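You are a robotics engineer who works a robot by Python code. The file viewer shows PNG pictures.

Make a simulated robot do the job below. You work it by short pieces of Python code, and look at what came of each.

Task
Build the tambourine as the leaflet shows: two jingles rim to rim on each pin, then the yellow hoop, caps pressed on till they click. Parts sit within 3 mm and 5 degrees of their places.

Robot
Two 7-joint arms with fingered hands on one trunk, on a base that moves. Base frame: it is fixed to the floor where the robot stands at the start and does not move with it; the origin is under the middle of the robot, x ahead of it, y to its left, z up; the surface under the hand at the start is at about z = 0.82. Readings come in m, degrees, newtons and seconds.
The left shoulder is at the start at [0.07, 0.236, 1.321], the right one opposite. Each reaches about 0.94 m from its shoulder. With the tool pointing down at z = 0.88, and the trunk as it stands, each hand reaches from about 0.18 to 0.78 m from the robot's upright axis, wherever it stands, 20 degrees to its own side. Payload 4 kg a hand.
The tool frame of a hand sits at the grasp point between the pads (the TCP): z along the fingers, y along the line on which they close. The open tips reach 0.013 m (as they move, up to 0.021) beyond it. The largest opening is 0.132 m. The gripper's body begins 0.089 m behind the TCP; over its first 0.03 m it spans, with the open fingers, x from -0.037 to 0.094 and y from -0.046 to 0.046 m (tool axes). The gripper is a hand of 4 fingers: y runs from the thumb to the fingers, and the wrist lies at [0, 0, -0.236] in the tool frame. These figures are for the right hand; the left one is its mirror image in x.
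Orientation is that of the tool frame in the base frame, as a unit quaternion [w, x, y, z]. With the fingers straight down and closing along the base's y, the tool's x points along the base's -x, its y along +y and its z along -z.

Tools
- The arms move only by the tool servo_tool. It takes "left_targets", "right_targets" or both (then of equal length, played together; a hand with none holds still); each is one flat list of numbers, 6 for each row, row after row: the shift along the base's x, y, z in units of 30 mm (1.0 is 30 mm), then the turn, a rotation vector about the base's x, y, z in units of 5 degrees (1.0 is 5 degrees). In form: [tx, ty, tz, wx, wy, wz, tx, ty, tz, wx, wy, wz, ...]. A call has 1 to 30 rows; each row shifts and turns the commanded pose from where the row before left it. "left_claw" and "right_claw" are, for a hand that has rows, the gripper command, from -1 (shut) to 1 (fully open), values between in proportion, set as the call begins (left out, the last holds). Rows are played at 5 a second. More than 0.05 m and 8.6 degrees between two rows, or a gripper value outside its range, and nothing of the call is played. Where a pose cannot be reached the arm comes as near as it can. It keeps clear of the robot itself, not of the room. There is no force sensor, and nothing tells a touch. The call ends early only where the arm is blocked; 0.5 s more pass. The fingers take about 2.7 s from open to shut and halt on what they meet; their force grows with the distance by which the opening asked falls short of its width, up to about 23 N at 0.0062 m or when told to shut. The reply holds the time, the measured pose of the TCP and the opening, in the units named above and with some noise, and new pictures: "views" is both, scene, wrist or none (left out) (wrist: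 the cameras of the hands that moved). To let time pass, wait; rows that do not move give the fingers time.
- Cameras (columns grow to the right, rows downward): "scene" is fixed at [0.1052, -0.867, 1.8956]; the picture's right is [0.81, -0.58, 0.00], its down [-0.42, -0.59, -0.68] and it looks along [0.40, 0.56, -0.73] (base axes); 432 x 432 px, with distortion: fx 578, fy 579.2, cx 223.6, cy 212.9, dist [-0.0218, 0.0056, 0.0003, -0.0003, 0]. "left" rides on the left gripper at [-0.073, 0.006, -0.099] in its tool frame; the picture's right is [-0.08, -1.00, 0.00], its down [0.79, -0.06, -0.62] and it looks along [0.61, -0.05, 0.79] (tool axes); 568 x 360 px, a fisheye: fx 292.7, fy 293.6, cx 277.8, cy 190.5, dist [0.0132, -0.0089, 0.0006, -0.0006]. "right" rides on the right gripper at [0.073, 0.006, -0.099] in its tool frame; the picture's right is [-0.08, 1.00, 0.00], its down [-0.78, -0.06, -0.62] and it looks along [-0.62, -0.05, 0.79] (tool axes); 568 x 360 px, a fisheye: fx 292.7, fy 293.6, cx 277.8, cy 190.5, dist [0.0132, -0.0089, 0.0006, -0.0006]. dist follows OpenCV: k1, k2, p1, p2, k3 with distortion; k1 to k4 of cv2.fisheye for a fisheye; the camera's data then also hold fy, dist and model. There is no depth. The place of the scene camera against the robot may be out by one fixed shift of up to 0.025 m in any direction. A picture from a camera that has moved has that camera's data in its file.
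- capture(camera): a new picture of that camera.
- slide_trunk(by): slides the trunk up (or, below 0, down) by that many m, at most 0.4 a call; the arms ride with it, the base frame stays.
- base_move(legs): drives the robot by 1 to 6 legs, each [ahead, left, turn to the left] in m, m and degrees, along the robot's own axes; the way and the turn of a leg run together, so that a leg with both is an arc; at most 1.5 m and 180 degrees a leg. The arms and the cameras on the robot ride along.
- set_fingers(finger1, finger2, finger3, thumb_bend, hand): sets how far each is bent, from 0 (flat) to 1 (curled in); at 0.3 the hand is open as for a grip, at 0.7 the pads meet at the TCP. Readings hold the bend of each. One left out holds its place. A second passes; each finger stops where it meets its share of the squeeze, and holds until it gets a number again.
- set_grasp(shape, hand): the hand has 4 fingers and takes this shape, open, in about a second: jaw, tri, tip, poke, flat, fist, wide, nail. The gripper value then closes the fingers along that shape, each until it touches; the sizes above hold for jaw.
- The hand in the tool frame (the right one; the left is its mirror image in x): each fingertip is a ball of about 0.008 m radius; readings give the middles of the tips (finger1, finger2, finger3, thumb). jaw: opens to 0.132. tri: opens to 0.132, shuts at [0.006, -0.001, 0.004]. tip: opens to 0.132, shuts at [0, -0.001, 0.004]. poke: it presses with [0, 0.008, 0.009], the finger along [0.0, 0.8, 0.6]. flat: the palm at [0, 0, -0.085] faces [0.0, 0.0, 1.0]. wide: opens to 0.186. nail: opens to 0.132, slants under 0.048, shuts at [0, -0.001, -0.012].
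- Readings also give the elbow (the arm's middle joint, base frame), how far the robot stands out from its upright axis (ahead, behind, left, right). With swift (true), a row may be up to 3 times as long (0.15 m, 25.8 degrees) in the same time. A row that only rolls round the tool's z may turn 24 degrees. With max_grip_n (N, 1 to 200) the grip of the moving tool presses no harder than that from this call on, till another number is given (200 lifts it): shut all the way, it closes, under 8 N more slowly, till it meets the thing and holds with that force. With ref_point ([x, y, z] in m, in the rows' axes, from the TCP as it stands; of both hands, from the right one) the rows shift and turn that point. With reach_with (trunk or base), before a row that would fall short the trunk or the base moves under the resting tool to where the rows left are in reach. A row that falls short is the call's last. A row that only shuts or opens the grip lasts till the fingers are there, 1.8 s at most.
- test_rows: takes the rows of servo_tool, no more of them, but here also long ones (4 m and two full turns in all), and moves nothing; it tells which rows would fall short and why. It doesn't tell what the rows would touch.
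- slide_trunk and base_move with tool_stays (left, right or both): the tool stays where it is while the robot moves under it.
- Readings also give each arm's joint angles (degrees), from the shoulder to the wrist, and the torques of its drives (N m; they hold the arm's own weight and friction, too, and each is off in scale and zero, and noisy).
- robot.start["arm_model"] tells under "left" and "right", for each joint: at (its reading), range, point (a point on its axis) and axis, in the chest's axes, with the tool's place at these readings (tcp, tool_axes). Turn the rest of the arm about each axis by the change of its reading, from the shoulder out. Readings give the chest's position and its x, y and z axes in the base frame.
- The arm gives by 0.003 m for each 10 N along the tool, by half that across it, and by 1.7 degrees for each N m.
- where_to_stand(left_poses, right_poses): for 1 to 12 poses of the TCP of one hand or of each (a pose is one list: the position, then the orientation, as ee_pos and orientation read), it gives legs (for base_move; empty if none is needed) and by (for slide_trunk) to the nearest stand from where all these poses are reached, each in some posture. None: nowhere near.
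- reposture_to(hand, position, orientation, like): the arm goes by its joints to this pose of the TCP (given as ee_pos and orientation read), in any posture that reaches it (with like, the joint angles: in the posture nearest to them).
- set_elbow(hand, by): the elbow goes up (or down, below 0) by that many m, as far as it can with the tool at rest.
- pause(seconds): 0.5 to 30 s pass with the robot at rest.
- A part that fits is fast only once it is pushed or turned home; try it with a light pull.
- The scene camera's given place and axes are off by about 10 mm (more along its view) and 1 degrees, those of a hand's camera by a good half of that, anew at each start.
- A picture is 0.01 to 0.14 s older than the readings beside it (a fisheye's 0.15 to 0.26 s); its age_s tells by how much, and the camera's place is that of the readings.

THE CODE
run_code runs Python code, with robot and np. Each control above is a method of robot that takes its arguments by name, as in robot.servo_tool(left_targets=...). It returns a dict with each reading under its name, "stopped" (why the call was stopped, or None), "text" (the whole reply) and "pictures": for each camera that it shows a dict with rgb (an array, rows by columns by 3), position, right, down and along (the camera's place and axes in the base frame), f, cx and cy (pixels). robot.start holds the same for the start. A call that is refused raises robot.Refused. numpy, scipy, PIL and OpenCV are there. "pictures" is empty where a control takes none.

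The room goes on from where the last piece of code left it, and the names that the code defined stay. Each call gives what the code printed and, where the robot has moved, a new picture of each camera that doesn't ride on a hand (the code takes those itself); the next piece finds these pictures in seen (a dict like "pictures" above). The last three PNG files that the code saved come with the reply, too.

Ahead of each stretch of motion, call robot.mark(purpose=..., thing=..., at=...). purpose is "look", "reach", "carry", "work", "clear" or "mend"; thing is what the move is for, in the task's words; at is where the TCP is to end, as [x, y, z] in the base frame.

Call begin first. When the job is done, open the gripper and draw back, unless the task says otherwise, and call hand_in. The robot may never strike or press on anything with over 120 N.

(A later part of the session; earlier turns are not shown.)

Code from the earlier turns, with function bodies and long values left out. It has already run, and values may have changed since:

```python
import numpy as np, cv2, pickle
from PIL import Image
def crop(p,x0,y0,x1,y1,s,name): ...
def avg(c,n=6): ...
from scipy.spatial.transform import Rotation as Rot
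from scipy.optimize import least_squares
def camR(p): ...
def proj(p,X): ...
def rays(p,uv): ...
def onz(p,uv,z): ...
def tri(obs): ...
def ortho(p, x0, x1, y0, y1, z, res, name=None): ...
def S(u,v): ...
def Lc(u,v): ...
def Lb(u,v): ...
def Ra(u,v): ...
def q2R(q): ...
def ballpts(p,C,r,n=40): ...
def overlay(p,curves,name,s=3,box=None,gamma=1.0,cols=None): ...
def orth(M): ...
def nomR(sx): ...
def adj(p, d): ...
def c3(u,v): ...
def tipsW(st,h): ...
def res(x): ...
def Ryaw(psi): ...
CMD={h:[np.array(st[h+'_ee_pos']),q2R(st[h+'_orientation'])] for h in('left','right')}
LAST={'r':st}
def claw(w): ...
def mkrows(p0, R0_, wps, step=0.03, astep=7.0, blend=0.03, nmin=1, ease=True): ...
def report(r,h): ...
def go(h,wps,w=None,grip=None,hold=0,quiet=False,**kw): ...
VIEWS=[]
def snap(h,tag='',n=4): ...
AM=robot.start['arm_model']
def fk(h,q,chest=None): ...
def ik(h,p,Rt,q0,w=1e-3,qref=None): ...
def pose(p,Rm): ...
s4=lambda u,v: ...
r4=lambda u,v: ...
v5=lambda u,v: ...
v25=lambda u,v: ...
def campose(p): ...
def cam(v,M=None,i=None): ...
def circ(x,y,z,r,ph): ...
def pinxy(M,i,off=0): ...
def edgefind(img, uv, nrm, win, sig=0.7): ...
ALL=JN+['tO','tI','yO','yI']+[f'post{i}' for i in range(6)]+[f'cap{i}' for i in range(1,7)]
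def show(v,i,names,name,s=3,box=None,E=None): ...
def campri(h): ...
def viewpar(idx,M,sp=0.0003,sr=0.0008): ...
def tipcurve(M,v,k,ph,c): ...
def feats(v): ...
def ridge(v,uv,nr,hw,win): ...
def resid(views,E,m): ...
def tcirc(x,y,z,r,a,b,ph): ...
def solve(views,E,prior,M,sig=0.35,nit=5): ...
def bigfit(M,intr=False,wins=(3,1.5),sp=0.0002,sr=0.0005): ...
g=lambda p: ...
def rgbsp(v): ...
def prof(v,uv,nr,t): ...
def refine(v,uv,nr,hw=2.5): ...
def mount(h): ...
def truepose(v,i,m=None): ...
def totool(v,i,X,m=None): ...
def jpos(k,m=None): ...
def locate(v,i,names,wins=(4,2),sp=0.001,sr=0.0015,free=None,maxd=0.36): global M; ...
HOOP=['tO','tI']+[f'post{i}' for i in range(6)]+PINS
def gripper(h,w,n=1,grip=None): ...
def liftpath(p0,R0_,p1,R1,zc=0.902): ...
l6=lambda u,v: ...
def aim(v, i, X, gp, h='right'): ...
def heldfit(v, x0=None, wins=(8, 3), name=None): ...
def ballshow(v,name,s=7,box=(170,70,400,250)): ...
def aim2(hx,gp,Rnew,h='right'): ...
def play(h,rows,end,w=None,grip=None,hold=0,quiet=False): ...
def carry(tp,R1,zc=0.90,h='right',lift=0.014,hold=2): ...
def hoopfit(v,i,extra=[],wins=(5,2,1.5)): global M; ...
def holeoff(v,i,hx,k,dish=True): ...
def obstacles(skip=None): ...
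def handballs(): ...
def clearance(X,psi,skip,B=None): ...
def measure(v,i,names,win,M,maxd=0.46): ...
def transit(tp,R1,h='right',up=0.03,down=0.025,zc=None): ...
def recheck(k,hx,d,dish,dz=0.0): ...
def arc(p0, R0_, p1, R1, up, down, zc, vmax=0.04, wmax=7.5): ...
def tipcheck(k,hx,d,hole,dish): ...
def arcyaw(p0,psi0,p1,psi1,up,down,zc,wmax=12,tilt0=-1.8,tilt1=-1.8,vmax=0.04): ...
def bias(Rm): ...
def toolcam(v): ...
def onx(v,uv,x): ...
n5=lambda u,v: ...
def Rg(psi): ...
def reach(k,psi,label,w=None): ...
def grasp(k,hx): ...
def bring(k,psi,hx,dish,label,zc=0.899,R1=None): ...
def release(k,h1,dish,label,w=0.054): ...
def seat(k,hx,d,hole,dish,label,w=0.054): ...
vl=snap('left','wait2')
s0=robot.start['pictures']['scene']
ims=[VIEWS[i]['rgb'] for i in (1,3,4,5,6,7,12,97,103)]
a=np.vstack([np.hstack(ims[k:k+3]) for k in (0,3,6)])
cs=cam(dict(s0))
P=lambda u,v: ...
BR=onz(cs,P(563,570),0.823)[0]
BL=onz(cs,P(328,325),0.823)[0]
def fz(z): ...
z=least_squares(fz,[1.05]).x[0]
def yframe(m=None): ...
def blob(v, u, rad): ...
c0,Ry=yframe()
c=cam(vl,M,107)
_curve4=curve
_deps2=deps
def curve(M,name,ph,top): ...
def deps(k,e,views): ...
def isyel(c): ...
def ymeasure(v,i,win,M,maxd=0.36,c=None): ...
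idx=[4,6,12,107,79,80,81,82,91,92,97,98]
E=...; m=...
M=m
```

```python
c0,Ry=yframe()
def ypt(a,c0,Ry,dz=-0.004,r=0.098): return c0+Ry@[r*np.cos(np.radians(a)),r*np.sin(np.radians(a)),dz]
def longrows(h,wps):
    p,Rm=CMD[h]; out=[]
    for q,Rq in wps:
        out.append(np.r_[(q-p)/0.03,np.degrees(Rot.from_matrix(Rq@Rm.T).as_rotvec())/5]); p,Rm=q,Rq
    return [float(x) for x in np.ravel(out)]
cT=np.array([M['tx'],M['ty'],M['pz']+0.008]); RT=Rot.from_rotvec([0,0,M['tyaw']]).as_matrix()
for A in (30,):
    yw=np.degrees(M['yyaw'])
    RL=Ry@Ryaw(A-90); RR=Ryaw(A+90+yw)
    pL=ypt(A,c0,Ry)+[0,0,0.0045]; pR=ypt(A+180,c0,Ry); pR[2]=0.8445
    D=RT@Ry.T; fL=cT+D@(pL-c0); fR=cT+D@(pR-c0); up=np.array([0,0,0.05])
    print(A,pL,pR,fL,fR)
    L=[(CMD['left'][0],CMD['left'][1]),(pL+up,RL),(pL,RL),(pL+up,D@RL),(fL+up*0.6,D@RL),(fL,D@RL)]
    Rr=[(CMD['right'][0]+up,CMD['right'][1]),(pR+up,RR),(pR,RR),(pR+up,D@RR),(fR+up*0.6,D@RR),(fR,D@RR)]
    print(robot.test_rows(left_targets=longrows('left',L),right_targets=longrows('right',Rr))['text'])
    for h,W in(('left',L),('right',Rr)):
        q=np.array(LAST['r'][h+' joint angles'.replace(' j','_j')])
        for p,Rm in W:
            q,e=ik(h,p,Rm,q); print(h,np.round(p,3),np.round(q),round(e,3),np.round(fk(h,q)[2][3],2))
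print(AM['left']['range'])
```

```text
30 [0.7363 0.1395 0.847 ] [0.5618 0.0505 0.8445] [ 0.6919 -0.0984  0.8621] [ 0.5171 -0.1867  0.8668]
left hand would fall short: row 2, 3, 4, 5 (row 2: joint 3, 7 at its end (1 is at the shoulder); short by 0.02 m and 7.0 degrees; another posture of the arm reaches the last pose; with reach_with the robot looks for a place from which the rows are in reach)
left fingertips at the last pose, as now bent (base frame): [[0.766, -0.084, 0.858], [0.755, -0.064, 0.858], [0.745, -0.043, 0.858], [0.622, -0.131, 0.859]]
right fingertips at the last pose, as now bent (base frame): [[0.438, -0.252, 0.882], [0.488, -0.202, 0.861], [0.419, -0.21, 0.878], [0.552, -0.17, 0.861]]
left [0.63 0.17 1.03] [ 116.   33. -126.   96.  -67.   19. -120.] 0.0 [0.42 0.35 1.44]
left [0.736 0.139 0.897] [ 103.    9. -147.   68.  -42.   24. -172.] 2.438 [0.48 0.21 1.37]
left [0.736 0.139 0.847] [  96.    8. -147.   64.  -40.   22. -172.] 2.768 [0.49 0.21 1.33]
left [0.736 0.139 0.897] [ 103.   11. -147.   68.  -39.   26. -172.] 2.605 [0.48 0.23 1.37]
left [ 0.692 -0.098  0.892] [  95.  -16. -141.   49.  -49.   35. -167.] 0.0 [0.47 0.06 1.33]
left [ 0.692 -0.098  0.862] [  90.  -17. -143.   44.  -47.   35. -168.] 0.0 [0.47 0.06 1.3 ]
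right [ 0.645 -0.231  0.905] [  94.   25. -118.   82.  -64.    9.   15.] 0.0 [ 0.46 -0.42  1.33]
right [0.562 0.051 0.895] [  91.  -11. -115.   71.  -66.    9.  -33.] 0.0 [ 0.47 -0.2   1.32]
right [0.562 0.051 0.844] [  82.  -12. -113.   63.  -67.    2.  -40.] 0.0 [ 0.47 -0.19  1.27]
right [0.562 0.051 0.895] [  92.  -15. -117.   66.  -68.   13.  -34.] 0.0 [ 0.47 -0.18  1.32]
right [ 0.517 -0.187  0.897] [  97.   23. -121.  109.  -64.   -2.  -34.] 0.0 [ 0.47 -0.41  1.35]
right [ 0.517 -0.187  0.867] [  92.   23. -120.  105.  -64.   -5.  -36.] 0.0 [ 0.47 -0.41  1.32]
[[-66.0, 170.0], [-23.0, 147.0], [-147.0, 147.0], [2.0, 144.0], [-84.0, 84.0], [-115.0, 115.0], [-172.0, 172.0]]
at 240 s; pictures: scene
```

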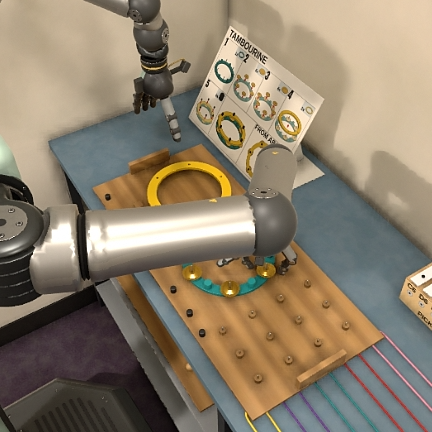

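```python
A=30; yw=np.degrees(M['yyaw'])
RL=Ry@Ryaw(A+90); RR=Ryaw(A+90+yw)
pL=ypt(A,c0,Ry)+[0,0,0.0045]; pR=ypt(A+180,c0,Ry); pR[2]=0.8445
D=RT@Ry.T; fL=cT+D@(pL-c0); fR=cT+D@(pR-c0); up=np.array([0,0,0.05])
L=[(CMD['left'][0],Ryaw(40)),(pL+up,RL),(pL,RL),(pL+up,D@RL),(fL+up*0.6,D@RL),(fL,D@RL)]
Rr=[(CMD['right'][0]+up,CMD['right'][1]),(pR+up,RR),(pR,RR),(pR+up,D@RR),(fR+up*0.6,D@RR),(fR,D@RR)]
print(robot.test_rows(left_targets=longrows('left',L),right_targets=longrows('right',Rr))['text'])
for h,W in(('left',L),):
    q=np.array(LAST['r'][h+'_joint angles'])
    for p,Rm in W:
        q,e=ik(h,p,Rm,q); print(h,np.round(p,3),np.round(q),round(e,3),np.round(fk(h,q)[2][3],2))
ballshow(vl,'a.png',s=3,box=(0,60,568,300))
```

```text
every row is in reach
left fingertips at the last pose, as now bent (base frame): [[0.613, -0.11, 0.858], [0.623, -0.131, 0.858], [0.634, -0.151, 0.858], [0.757, -0.063, 0.859]]
right fingertips at the last pose, as now bent (base frame): [[0.438, -0.252, 0.882], [0.488, -0.202, 0.861], [0.419, -0.21, 0.878], [0.552, -0.17, 0.861]]
left [0.63 0.17 1.03] [ 115.   34. -125.   96.  -67.   18.  -81.] 0.0 [0.42 0.35 1.43]
left [0.736 0.139 0.897] [  90.   13. -120.   50.  -68.   16.  -22.] 0.0 [0.48 0.23 1.31]
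left [0.736 0.139 0.847] [  82.   10. -116.   41.  -67.   12.  -28.] 0.0 [0.48 0.21 1.26]
left [0.736 0.139 0.897] [  90.   14. -119.   50.  -67.   18.  -23.] 0.0 [0.48 0.24 1.3 ]
left [ 0.692 -0.098  0.892] [  88.  -14. -125.   39.  -66.   24.   -4.] 0.0 [0.47 0.07 1.29]
left [ 0.692 -0.098  0.862] [  84.  -17. -129.   34.  -63.   26.   -4.] 0.0 [0.46 0.05 1.27]
at 240 s; pictures: scene, a.png
```

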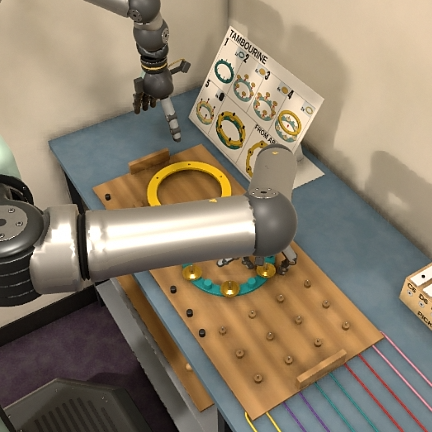

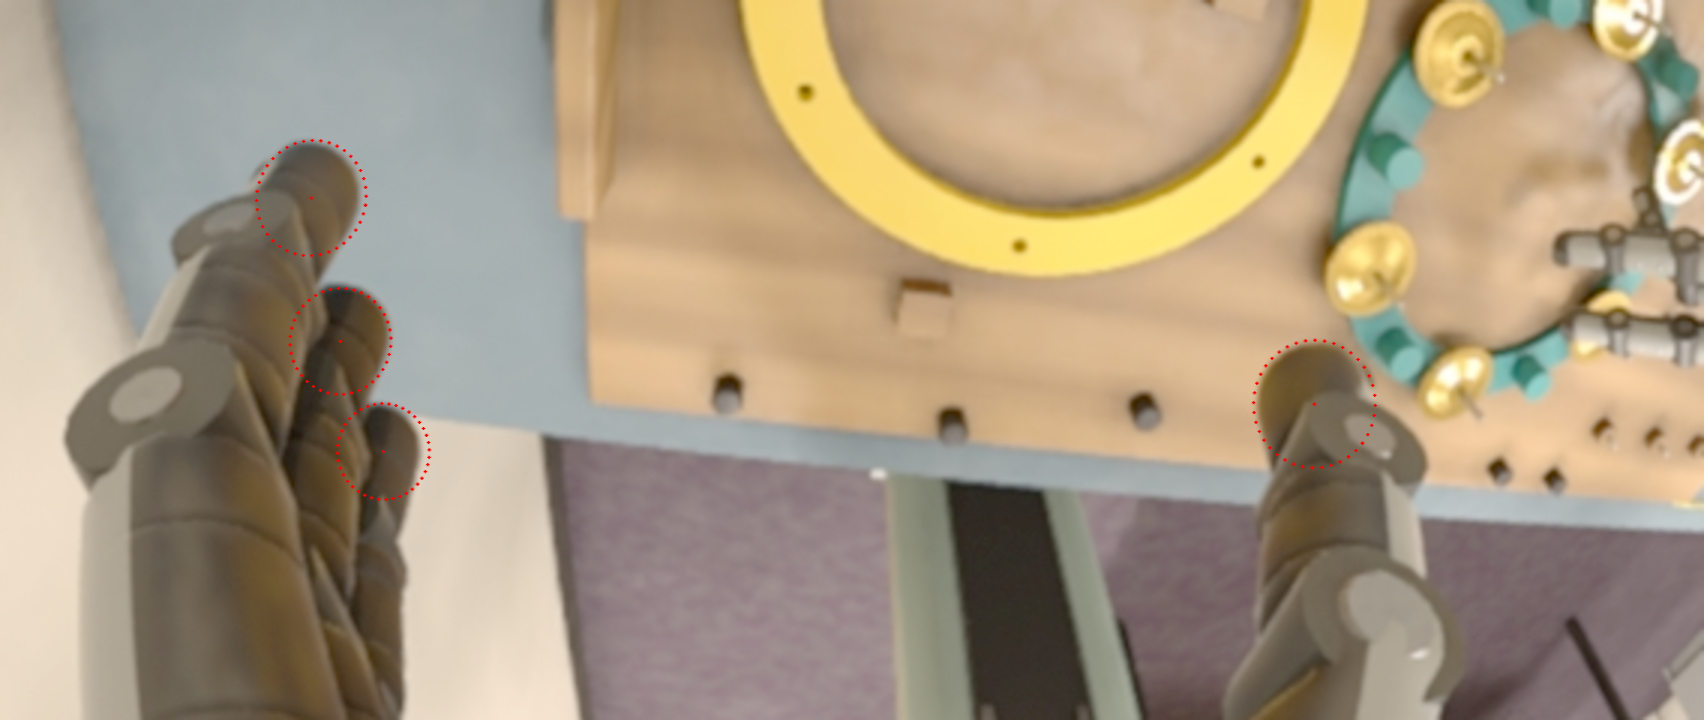

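```python
def torows(h,PR):
    p,Rm=CMD[h]; out=[]
    for q,Rq in PR:
        out.append(np.r_[(np.array(q)-p)/0.03,np.degrees(Rot.from_matrix(Rq@Rm.T).as_rotvec())/5]); p,Rm=np.array(q),Rq
    return np.array(out)
def play2(PL,PR,wl=None,wr=None,grip=None,hold=0,quiet=False,test=False):
    a={}; n=max(len(PL or []),len(PR or []))+hold
    for h,P_,w in(('left',PL,wl),('right',PR,wr)):
        if not P_: continue
        P_=list(P_)+[P_[-1]]*(n-len(P_)); a[h+'_targets']=[float(x) for x in torows(h,P_).ravel()]
        if w is not None and not test: a[h+'_claw']=claw(w)
    if test: print(robot.test_rows(**a)['text']); return
    if grip is not None: a['max_grip_n']=grip
    r=robot.servo_tool(**a); LAST['r']=r
    for h,P_ in(('left',PL),('right',PR)):
        if P_:
            CMD[h]=[np.array(P_[-1][0],float),P_[-1][1]]
            if not quiet: report(r,h)
    return r
def ease(t,a=0,b=1): return (1-np.cos(np.pi*np.clip((np.asarray(t,float)-a)/(b-a),0,1)))/2
def slerp(Ra_,Rb_,s): return Rot.from_rotvec(Rot.from_matrix(Rb_@Ra_.T).as_rotvec()*s).as_matrix()@Ra_
robot.mark(purpose='clear',thing='upper jingle 6',at=[float(CMD['right'][0][0]),float(CMD['right'][0][1]),0.905])
go('right',[(np.r_[CMD['right'][0][:2],0.905],CMD['right'][1])],step=0.02,quiet=True)
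hR=pR+[0,0,0.024]-bias(RR)*[1,1,0]; hL=pL+[0.002,-0.001,0.026]
robot.mark(purpose='reach',thing='yellow hoop',at=[float(x) for x in pR])
LAST['r']=robot.set_grasp(shape='jaw',hand='right')
N=25; t=np.arange(1,N+1)/N
(p0,R0_),(q0,Q0)=CMD['left'],CMD['right']
PL=[(np.r_[p0[:2]+(hL-p0)[:2]*ease(s,0,0.9),p0[2]+(hL-p0)[2]*ease(s,0.1,1)],slerp(R0_,RL,ease(s,0,0.92))) for s in t]
PR=[(np.r_[q0[:2]+(hR-q0)[:2]*ease(s,0,0.9),q0[2]+(hR-q0)[2]*ease(s,0.62,1)],slerp(Q0,RR,ease(s,0,0.85))) for s in t]
print(np.abs(torows('left',PL)).max(0),np.abs(torows('right',PR)).max(0))
play2(PL,PR,wl=0.048,wr=0.048,hold=2)
vL=snap('left','hoverY'); vR=snap('right','hoverY'); iL,iR=len(VIEWS)-2,len(VIEWS)-1
a=np.vstack([show(vL,iL,['yO','yI'],None,s=2),show(vR,iR,['yO','yI'],None,s=2)]); Image.fromarray(a[:1400]).save('a.png')
```

```text
[0.2517 0.0733 0.3648 0.0185 0.0518 1.597 ] [0.1976 0.6554 0.1996 0.0038 0.0203 1.1083]
t=249.1 left pos [0.7366 0.1387 0.8736] err_mm [-1.7  0.2  0.6] rot_err [ 0.23 -0.12 -0.14] gap 0.0486 bend [0.55, 0.55, 0.55, 0.55] stopped None
t=249.1 right pos [0.5613 0.0514 0.8674] err_mm [ 1.   0.3 -1.1] rot_err [-0.04  0.16  0.02] gap 0.0476 bend [0.55, 0.55, 0.55, 0.56] stopped None
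at 249 s; pictures: scene, a.png
```

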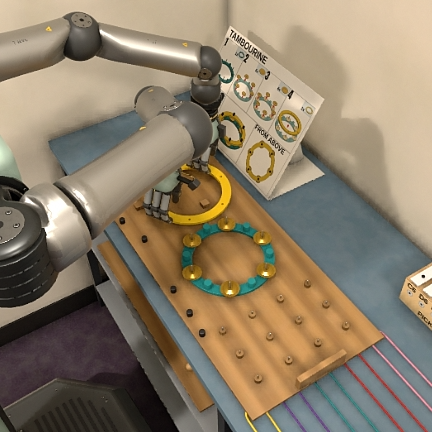

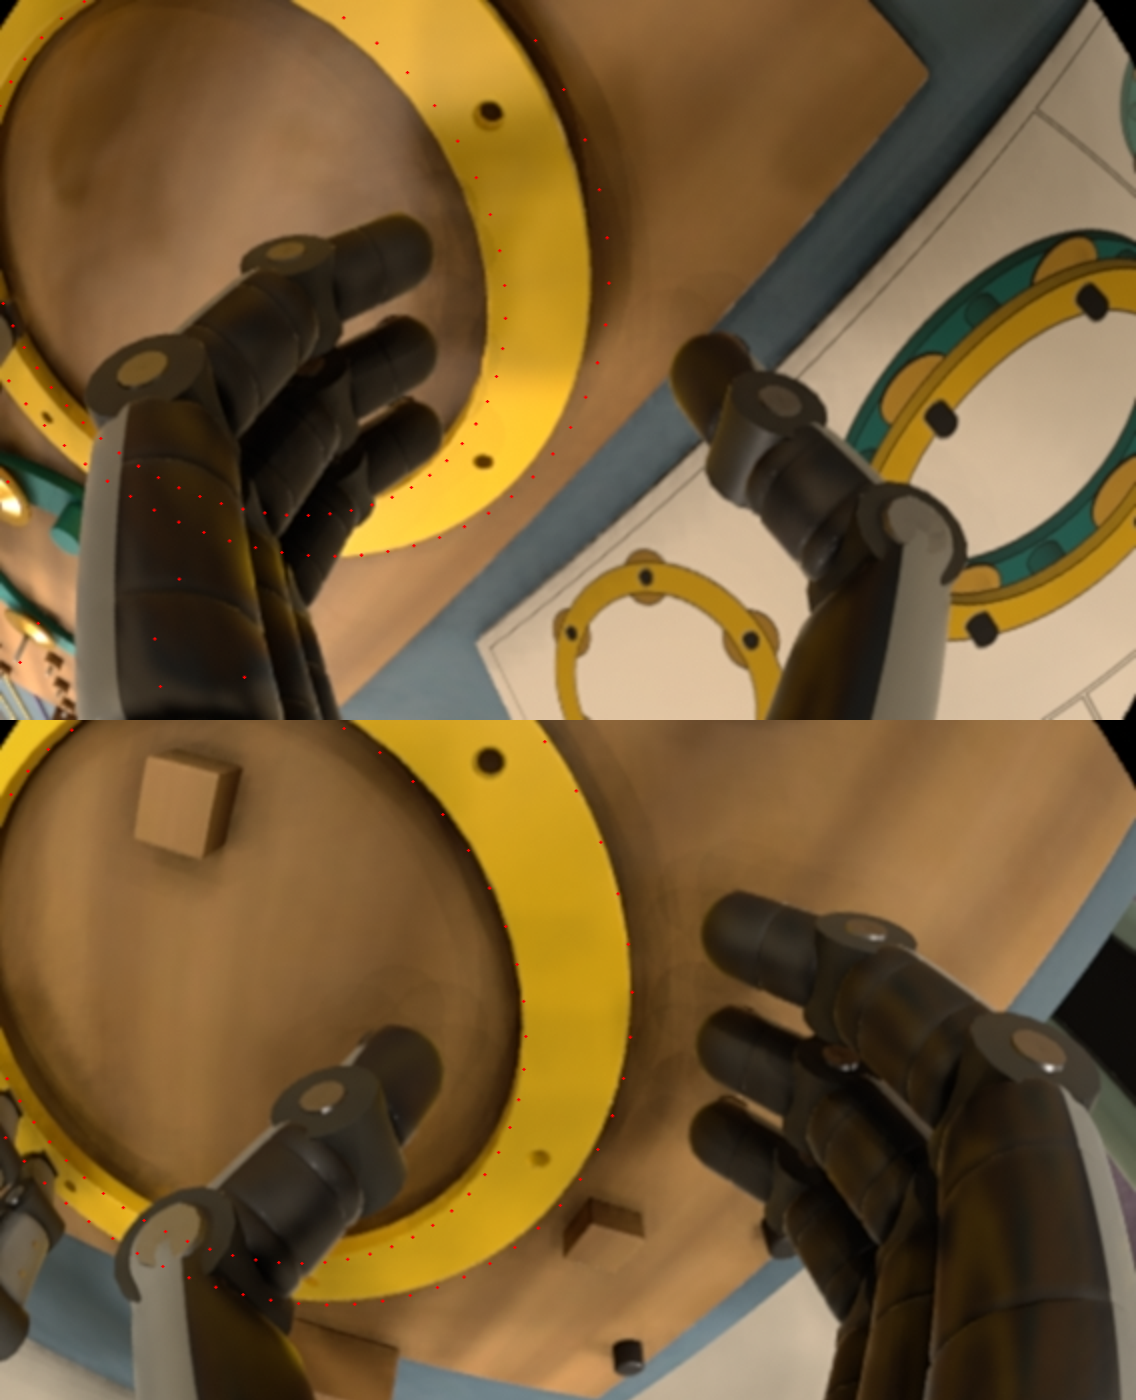

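```python
def yloc(v,i,wins=(12,5,2,1.5),sp=0.004,sr=0.003,teal=False):
    global M
    for win in wins:
        pr=viewpar([i],M,sp,sr); E=ymeasure(v,i,win,M)
        if teal and win<3: E+=measure(v,i,HOOP,win,M,0.33)
        M,sd,e=solve(VIEWS,E,pr,M)
    t,Rt=truepose(v,i); h=v['hand']
    print(h,'n',[(x[1],len(x[2])) for x in E],'res',round(e,2),'dv',np.round(np.array([M[f'v{i}_{k}'] for k in range(6)])*1000,1))
    print('   true-cmd',np.round((t-v['cmd'][0])*1000,1),'rot',np.round(np.degrees(Rot.from_matrix(Rt@v['cmd'][1].T).as_rotvec()),2))
    return E
EL=yloc(vL,iL); ER=yloc(vR,iR)
a=np.vstack([show(vL,iL,['yO','yI'],None,s=2,E=EL),show(vR,iR,['yO','yI'],None,s=2,E=ER)]); Image.fromarray(a[:1400]).save('a.png')
ballshow(vL,'b.png',s=6,box=(170,80,400,250)); ballshow(vR,'c.png',s=6,box=(170,70,400,250))
print(vL['tips'],vR['tips'])
```

```text
left n [('yO', 44), ('yI', 46), ('yH0', 4), ('yH1', 4), ('yH4', 4)] res 0.11 dv [ 3.5  1.1 -0.3  7.1  6.   1.8]
   true-cmd [-0.   3.6  0.5] rot [ 0.68 -0.08  0.1 ]
right n [('yO', 60), ('yI', 57), ('yH1', 4), ('yH3', 4), ('yH4', 4)] res 0.11 dv [0.5 2.5 1.8 0.5 0.5 2.1]
   true-cmd [ 1.   2.4 -0.6] rot [-0.12  0.13  0.05]
[[-0.0229  0.032   0.0048]
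 [-0.0004  0.0316  0.0047]
 [ 0.0232  0.0322  0.0048]
 [ 0.0006 -0.0341  0.0051]] [[ 0.0234  0.032   0.0048]
 [ 0.0006  0.0313  0.0049]
 [-0.0226  0.0326  0.0051]
 [ 0.     -0.0339  0.0049]]
at 249 s; pictures: a.png, b.png, c.png
```

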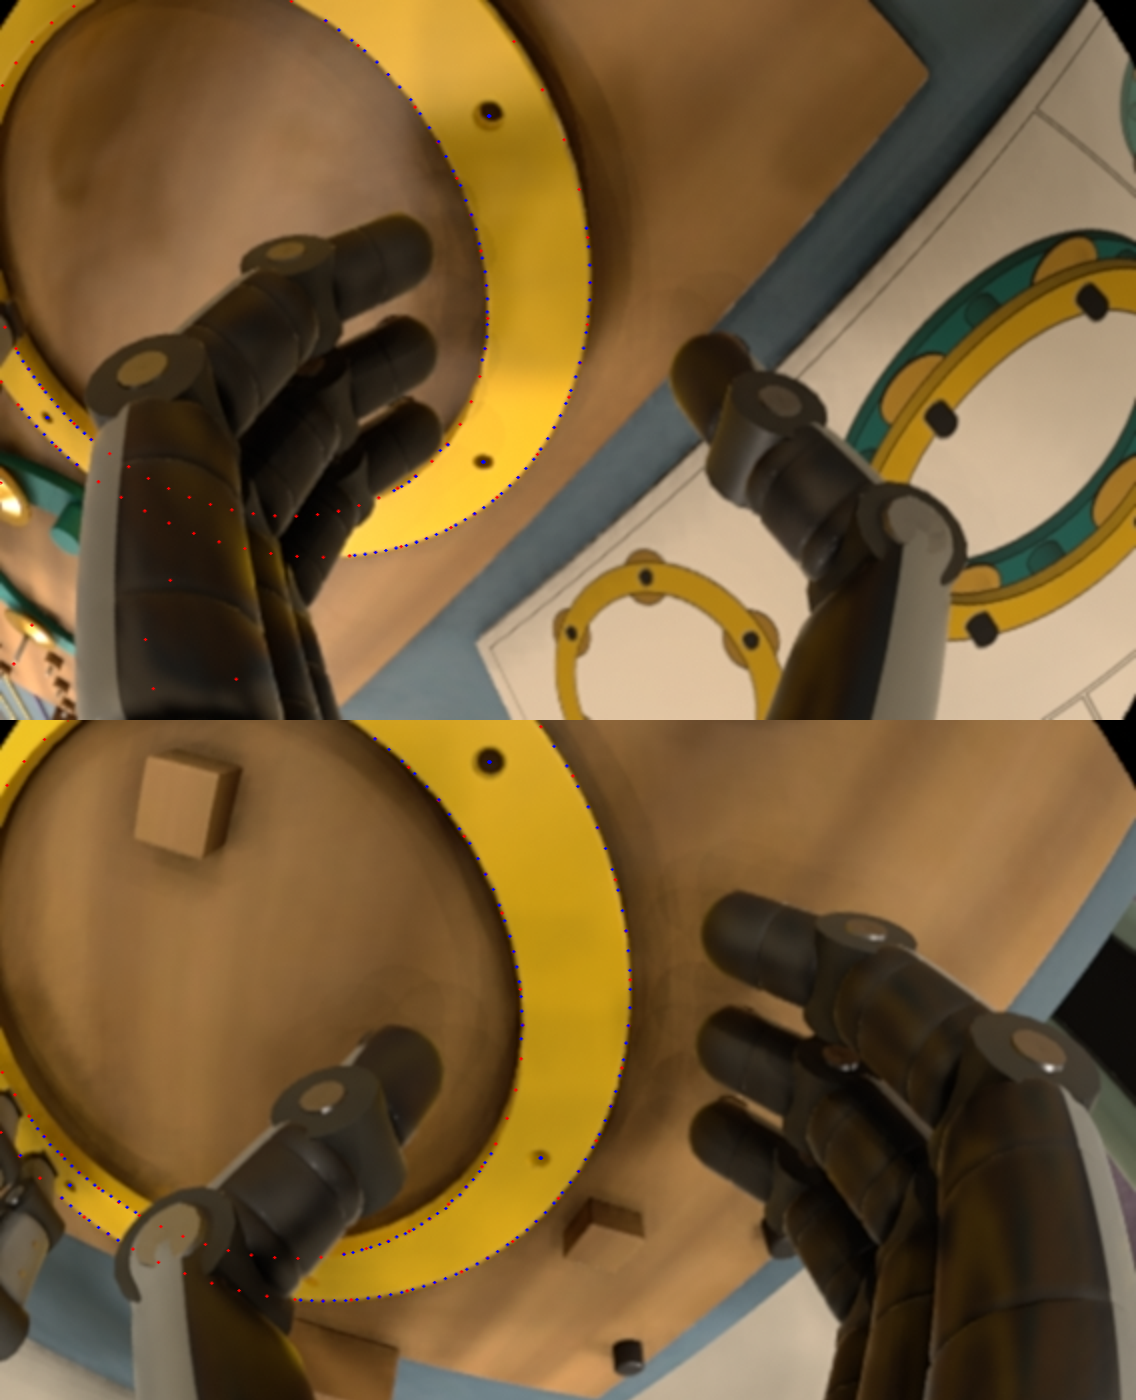

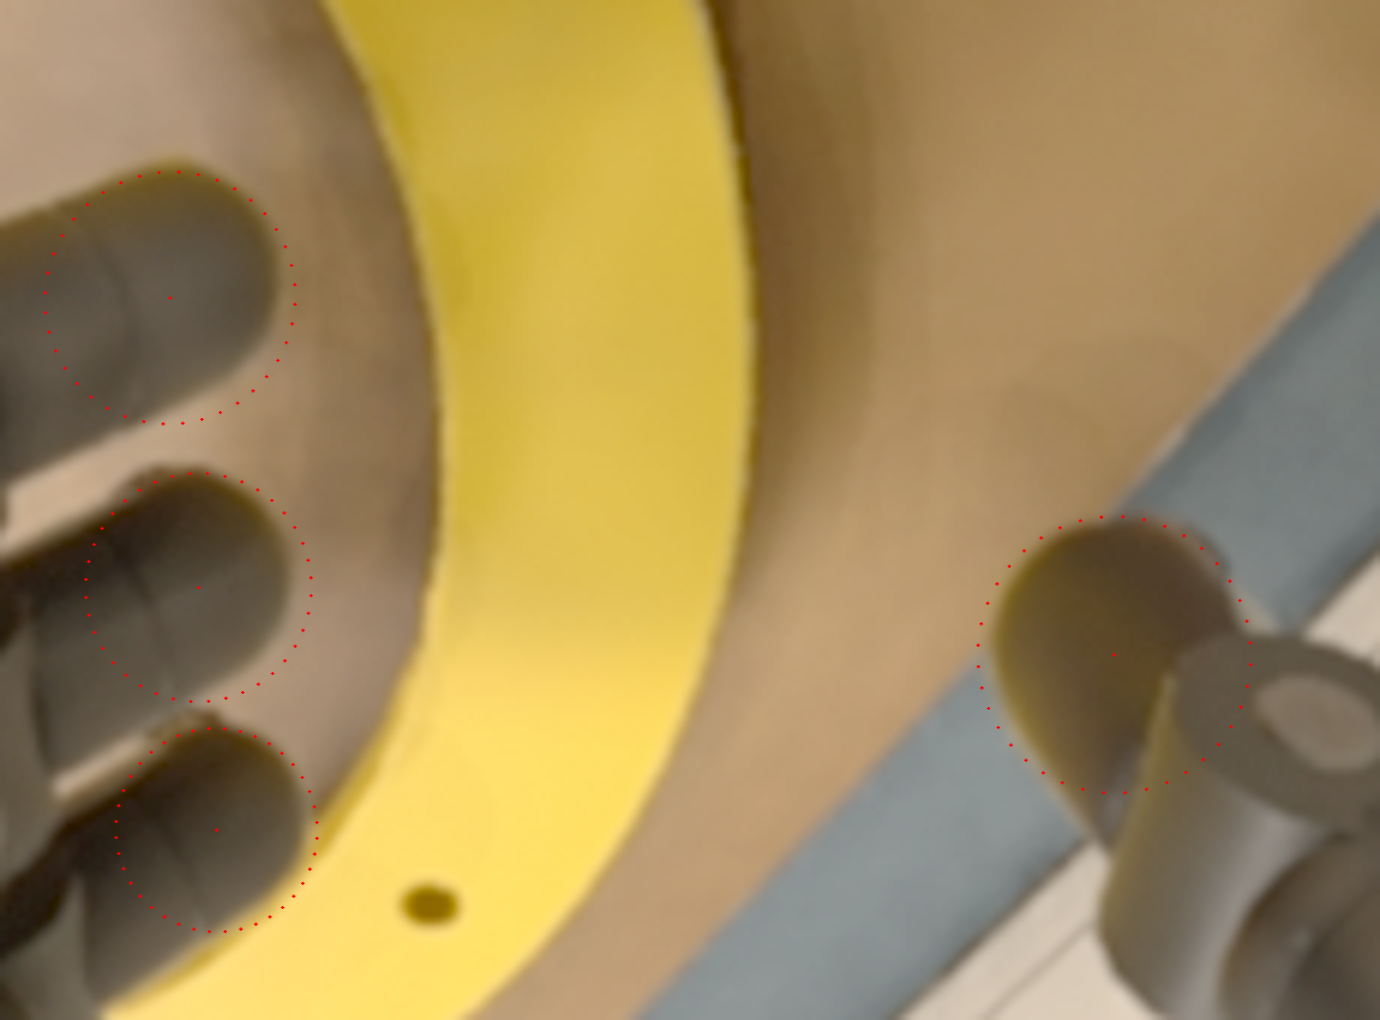

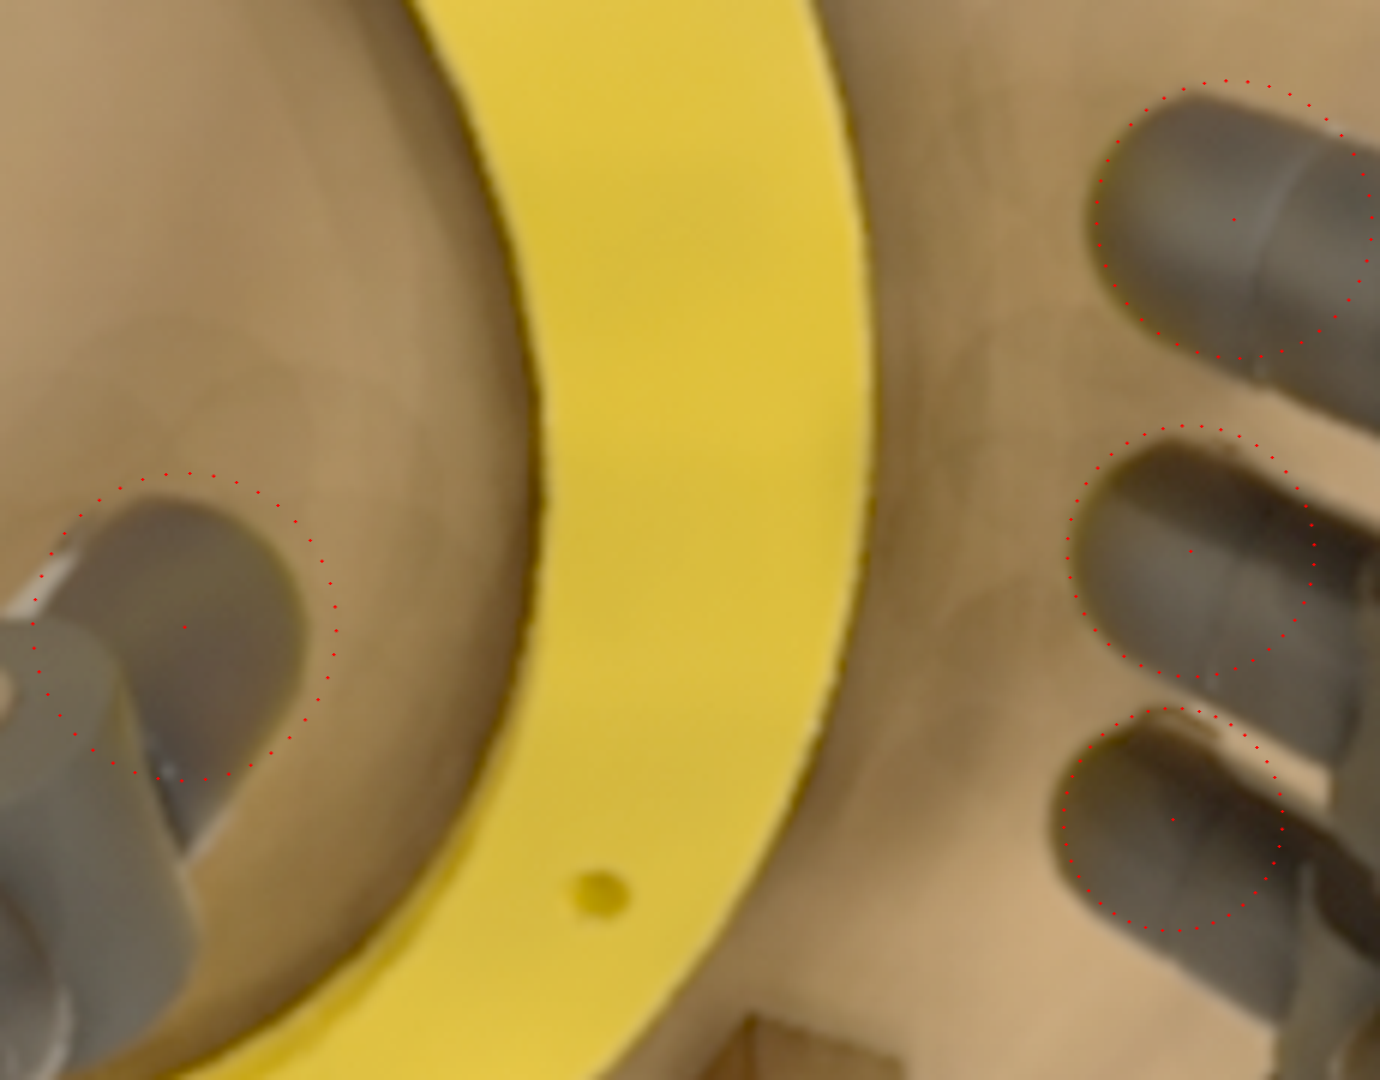

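```python
c0,Ry=yframe()
GPL=np.array([0,0.0001,0.0047]); GPR=np.array([0,-0.0012,0.0046])
XL=ypt(30,c0,Ry,r=0.097); XR=ypt(210,c0,Ry,r=0.0972)
tL,RtL=truepose(vL,iL); tR,RtR=truepose(vR,iR)
gL=CMD['left'][0]+(XL-RtL@GPL)-tL+[0,0,0.0003]
gR=CMD['right'][0]+(XR-RtR@GPR)-tR; gR[2]=CMD['right'][0][2]+0.8443-tR[2]; gR[1]+=0.0006
print(gL-CMD['left'][0],gR-CMD['right'][0],XL,XR)
def down(p0,p1,n=4):
    sx=[0.6,1,1,1,1][:n]; sz=[0.2,0.55,0.85,1.0]
    return [np.r_[p0[:2]+(p1-p0)[:2]*a,p0[2]+(p1-p0)[2]*b] for a,b in zip(sx,sz)]
play2([(p,RL) for p in down(CMD['left'][0],gL)],[(p,RR) for p in down(CMD['right'][0],gR)],hold=2)
vL=snap('left','atY'); vR=snap('right','atY'); iL,iR=len(VIEWS)-2,len(VIEWS)-1
for k in range(6): M[f'v{iL}_{k}']=M[f'v{iL-2}_{k}']
EL=yloc(vL,iL,wins=(6,2,1.5)); ER=yloc(vR,iR,wins=(6,2,1.5))
print('band middle in tool, left',np.round(totool(vL,iL,XL)*1000,1),'right',np.round(totool(vR,iR,XR)*1000,1), 'true z',truepose(vL,iL)[0][2],truepose(vR,iR)[0][2])
a=np.vstack([show(vL,iL,['yO','yI'],None,s=2,E=EL),show(vR,iR,['yO','yI'],None,s=2,E=ER)]); Image.fromarray(a[:1400]).save('a.png')
```

```text
[-0.0029 -0.0033 -0.0261] [ 0.0001 -0.0025 -0.0236] [0.7354 0.139  0.8425] [0.5625 0.0509 0.8353]
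t=250.6 left pos [0.7335 0.1363 0.8474] err_mm [-2.   1.2  0.4] rot_err [ 0.2   0.03 -0.13] gap 0.0486 bend [0.55, 0.55, 0.55, 0.55] stopped None
t=250.6 right pos [0.5614 0.0501 0.8448] err_mm [ 0.9  1.5 -0.1] rot_err [-0.04  0.16  0.02] gap 0.0476 bend [0.55, 0.55, 0.55, 0.56] stopped None
left n [('yO', 49), ('yI', 51), ('yH0', 4), ('yH1', 4), ('yH4', 4)] res 0.14 dv [ 0.8  1.  -0.6  8.6  4.8  2. ]
   true-cmd [-0.7  3.2  1.8] rot [ 0.73 -0.01  0.08]
right n [('yO', 53), ('yI', 56), ('yH3', 4), ('yH4', 4)] res 0.13 dv [ 1.9  1.6  0.5  3.  -1.7  1.5]
   true-cmd [ 1.4  1.5 -0.4] rot [-0.18  0.07 -0.04]
band middle in tool, left [ 0.1 -0.7  6.3] right [-0.4 -1.   9.2] true z 0.8487269076998205 0.8445312189013142
at 251 s; pictures: scene, a.png
```

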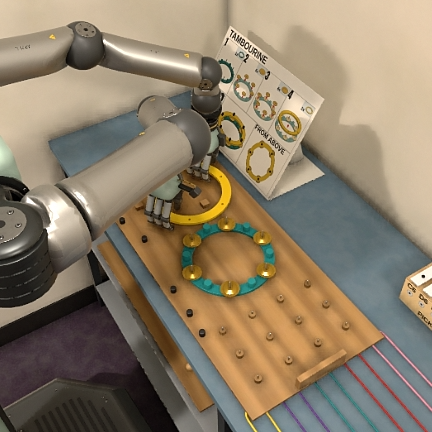

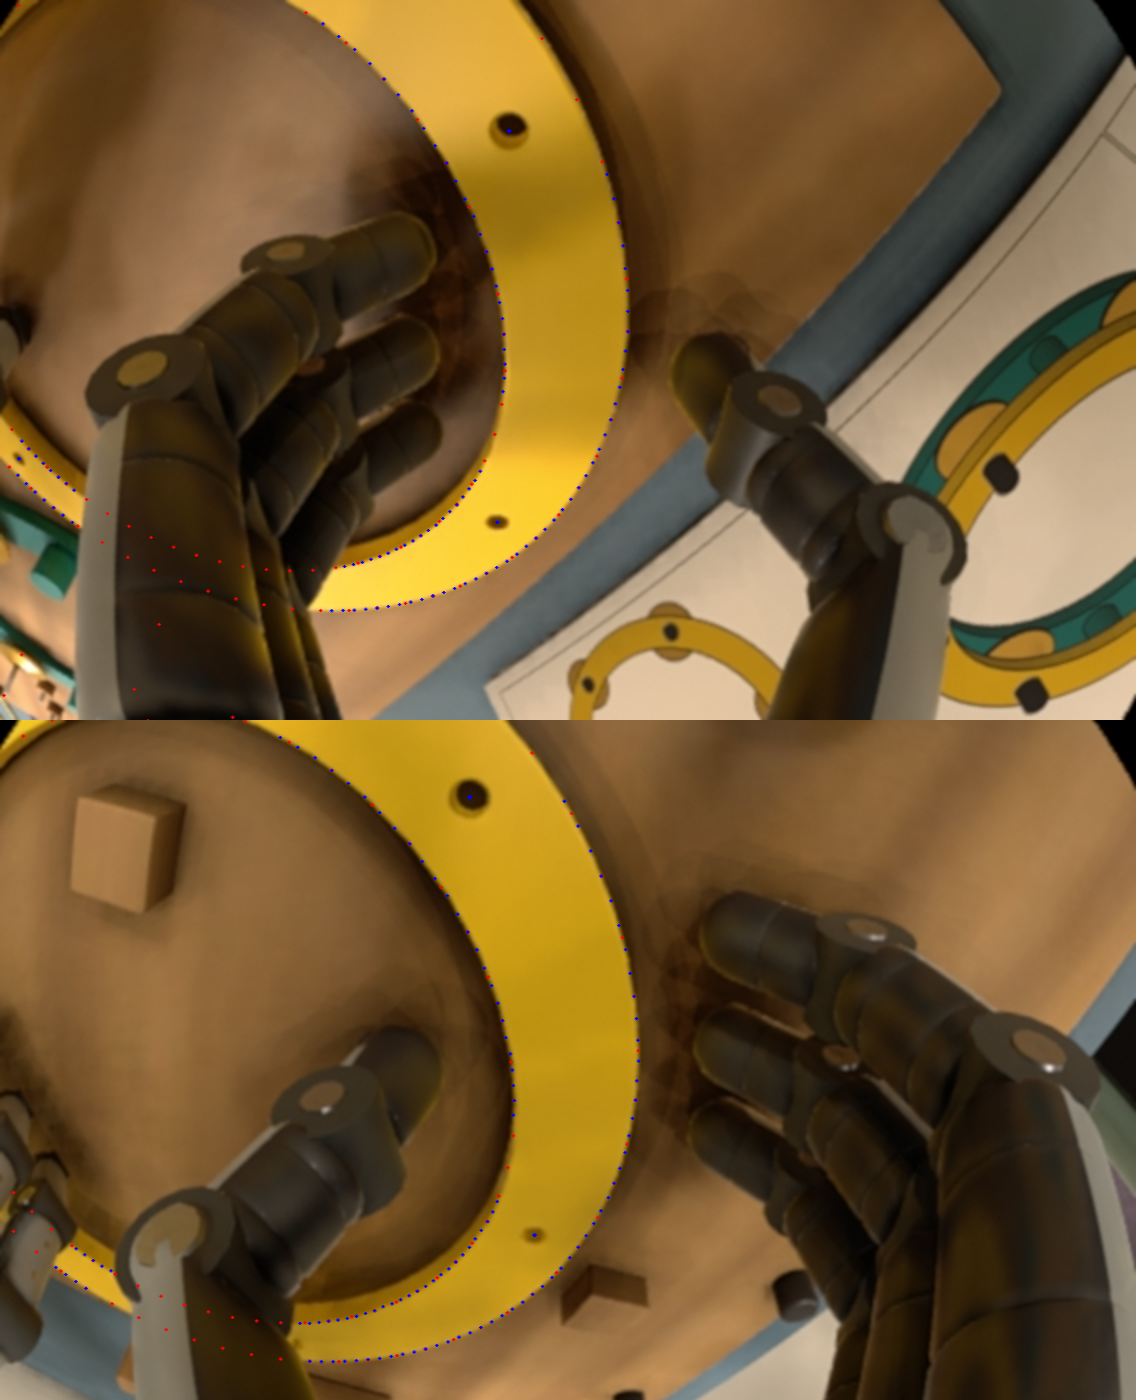

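```python
gL=CMD['left'][0]+RL@[0,-0.0005,0]+[0,0,-0.0011]; gR=CMD['right'][0]+[0,0,-0.0002]
r=play2([(gL,RL)],[(gR,RR)],wl=0.014,wr=0.014,grip=6,hold=9)
print(r['left_fingertips'],r['right_fingertips'])
vL=snap('left','gripY'); vR=snap('right','gripY'); iL,iR=len(VIEWS)-2,len(VIEWS)-1
for k in range(6): M[f'v{iL}_{k}']=M[f'v{iL-2}_{k}']
EL=yloc(vL,iL,wins=(6,2,1.5)); ER=yloc(vR,iR,wins=(6,2,1.5))
print('band middle in tool, left',np.round(totool(vL,iL,XL)*1000,1),'right',np.round(totool(vR,iR,XR)*1000,1))
a=np.vstack([show(vL,iL,['yO','yI'],None,s=2,E=EL),show(vR,iR,['yO','yI'],None,s=2,E=ER)]); Image.fromarray(a[:1400]).save('a.png')
```

```text
t=252.7 left pos [0.7355 0.1359 0.8471] err_mm [-0.4  0.5  1.2] rot_err [ 0.3  -0.03 -0.04] gap 0.0238 bend [0.63, 0.65, 0.63, 0.62] stopped None
t=252.7 right pos [0.5616 0.0502 0.8448] err_mm [1.1 1.6 0.1] rot_err [-0.08  0.32  0.02] gap 0.0206 bend [0.65, 0.62, 0.65, 0.64] stopped None
[[-0.023, 0.0197, 0.0056], [-0.0007, 0.0173, 0.004], [0.0233, 0.0197, 0.0055], [0.0011, -0.0221, 0.0037]] [[0.0229, 0.0174, 0.0045], [0.0, 0.0204, 0.0048], [-0.0239, 0.0168, 0.0053], [0.0005, -0.0172, 0.0034]]
left n [('yO', 46), ('yI', 50), ('yH0', 4), ('yH1', 4)] res 0.14 dv [ 1.  -0.2  0.7  9.2  4.6 -0.6]
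   true-cmd [-1.2  4.2  1.7] rot [ 0.76 -0.02  0.27]
right n [('yO', 53), ('yI', 57), ('yH3', 4), ('yH4', 4)] res 0.16 dv [ 1.5  2.   0.6  3.5 -1.1  1.4]
   true-cmd [ 1.7  2.  -0. ] rot [-0.24  0.1  -0.03]
band middle in tool, left [ 1.2 -0.2  5.1] right [-0.2 -0.5  9.4]
at 253 s; pictures: scene, a.png
```

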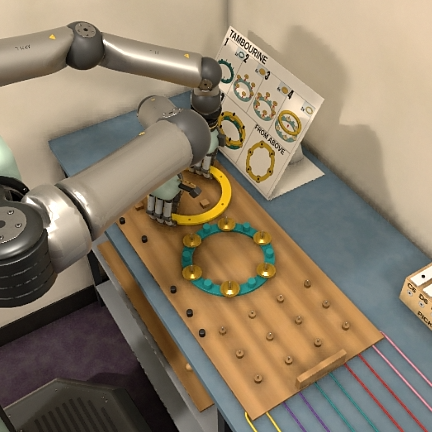

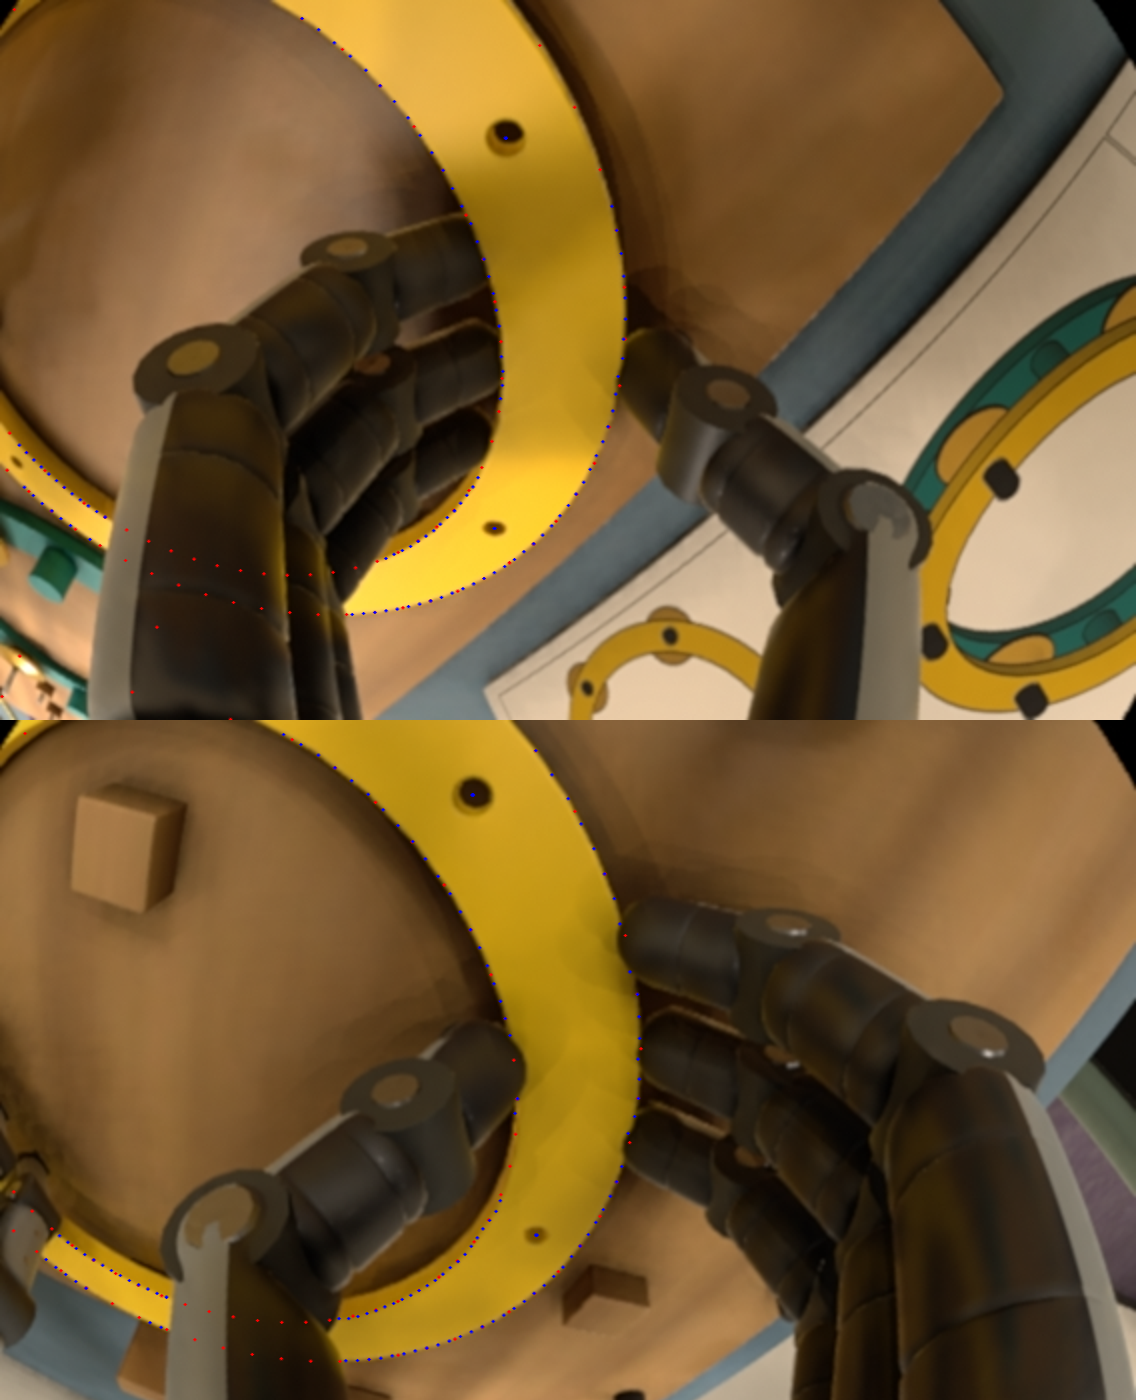

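```python
c0,Ry=yframe(); HG={h:(Ry.T@(CMD[h][0]-c0),Ry.T@CMD[h][1]) for h in('left','right')}; YC=[c0.copy(),Ry.copy()]
def hoopgo(poses,hold=2,**kw):
    r=play2([(c+Rm@HG['left'][0],Rm@HG['left'][1]) for c,Rm in poses],[(c+Rm@HG['right'][0],Rm@HG['right'][1]) for c,Rm in poses],hold=hold,**kw)
    if not kw.get('test'): YC[:]=[poses[-1][0].copy(),poses[-1][1].copy()]
    return r
def ytool(v,x0,wins=(6,2,1.5)):
    # the hoop's pose in the tool frame, from this picture alone
    m=dict(M); c=toolcam(v); C,Rm=x0
    F=np.diag([1.,-1,-1]); c=dict(c); c['position']=F@c['position']
    for k in('right','down','along'): c[k]=F@c[k]
    def setm(C,Rm):
        n=Rm[:,2]; ax=np.cross([0,0,1],n); rv=ax/max(np.linalg.norm(ax),1e-9)*np.arccos(np.clip(n[2],-1,1)); Rz=Rot.from_rotvec(rv).as_matrix().T@Rm
        m.update(yx=C[0],yy=C[1],yz=C[2],ya=rv[0],yb=rv[1],yyaw=np.arctan2(Rz[1,0],Rz[0,0]))
    setm(F@C,F@Rm); ks=['yx','yy','yz','ya','yb','yyaw']
    for win in wins:
        E=ymeasure(v,0,win,m,c=c); x1=np.array([m[k] for k in ks])
        def f(x):
            mm=dict(m); mm.update(zip(ks,x))
            return np.concatenate([((proj(c,curve(mm,e[1],e[2],e[3]))-e[4])*e[5]).sum(1)/0.3 for e in E]+[(x-x1)/[0.01,0.01,0.01,0.05,0.05,0.05]])
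        o=least_squares(f,x1,loss='cauchy',f_scale=1.5,x_scale=[1e-3]*3+[0.01]*3); m.update(zip(ks,o.x))
    C,Rm=yframe(m); v['yE']=E; v['yuv']=[proj(c,curve(m,n,np.arange(90)*np.pi/45,np.ones(90,bool))) for n in('yO','yI')]
    return F@C,F@Rm
def yrel(v,i):
    t,Rt=truepose(v,i); c,Rm=yframe(); return Rt.T@(c-t),Rt.T@Rm
def yinfo(h,x):
    a=30 if h=='left' else 210
    return f"{h}: band {np.round(ypt(a,*x,r=0.097)*1000,1)} far side {np.round(ypt(a+180,*x,r=0.097)*1000,1)} roll {np.degrees(x[1][0,2]):.2f}"
YT={'left':ytool(vL,yrel(vL,iL)),'right':ytool(vR,yrel(vR,iR))}
for h in YT: print(yinfo(h,YT[h]))
robot.mark(purpose='carry',thing='yellow hoop',at=[float(x) for x in fR])
Rlev=Rot.from_rotvec([0,0,M['yyaw']]).as_matrix()
hoopgo([(c0+[0,0,dz],slerp(Ry,Rlev,s)) for dz,s in((0.002,0.1),(0.006,0.35),(0.012,0.7),(0.019,0.95),(0.022,1))],hold=2)
vL=snap('left','liftY'); vR=snap('right','liftY'); iL,iR=len(VIEWS)-2,len(VIEWS)-1
YT1={'left':ytool(vL,YT['left']),'right':ytool(vR,YT['right'])}
for h in YT: print(yinfo(h,YT1[h]))
def yshow(name='a.png'):
    a=np.vstack([overlay(v,v['yuv']+[e[4] for e in v['yE']],None,s=2,cols=[(255,0,0)]*2+[(0,0,255)]*20) for v in(vL,vR)]); Image.fromarray(a[:1400]).save(name)
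yshow()
```

```text
left: band [ 1.3 -0.2  5.3] far side [  0.4 193.8   4.1] roll -0.81
right: band [-0.1 -0.7  9.5] far side [  -0.2 -194.5    1.6] roll 2.82
t=254.2 left pos [0.7334 0.137  0.8649] err_mm [-2.5  1.6  0.4] rot_err [0.16 0.04 0.02] gap 0.0237 bend [0.63, 0.65, 0.63, 0.63] stopped None
t=254.2 right pos [0.5616 0.0484 0.8687] err_mm [ 1.1 -0.4 -1.7] rot_err [-0.04  0.01 -0.04] gap 0.0206 bend [0.65, 0.63, 0.65, 0.64] stopped None
left: band [ 1.3 -0.1  5.7] far side [  0.5 193.8   4.5] roll -1.04
right: band [-0.3 -0.9 10. ] far side [  -0.4 -194.8    3.1] roll 2.76
at 254 s; pictures: scene, a.png
```

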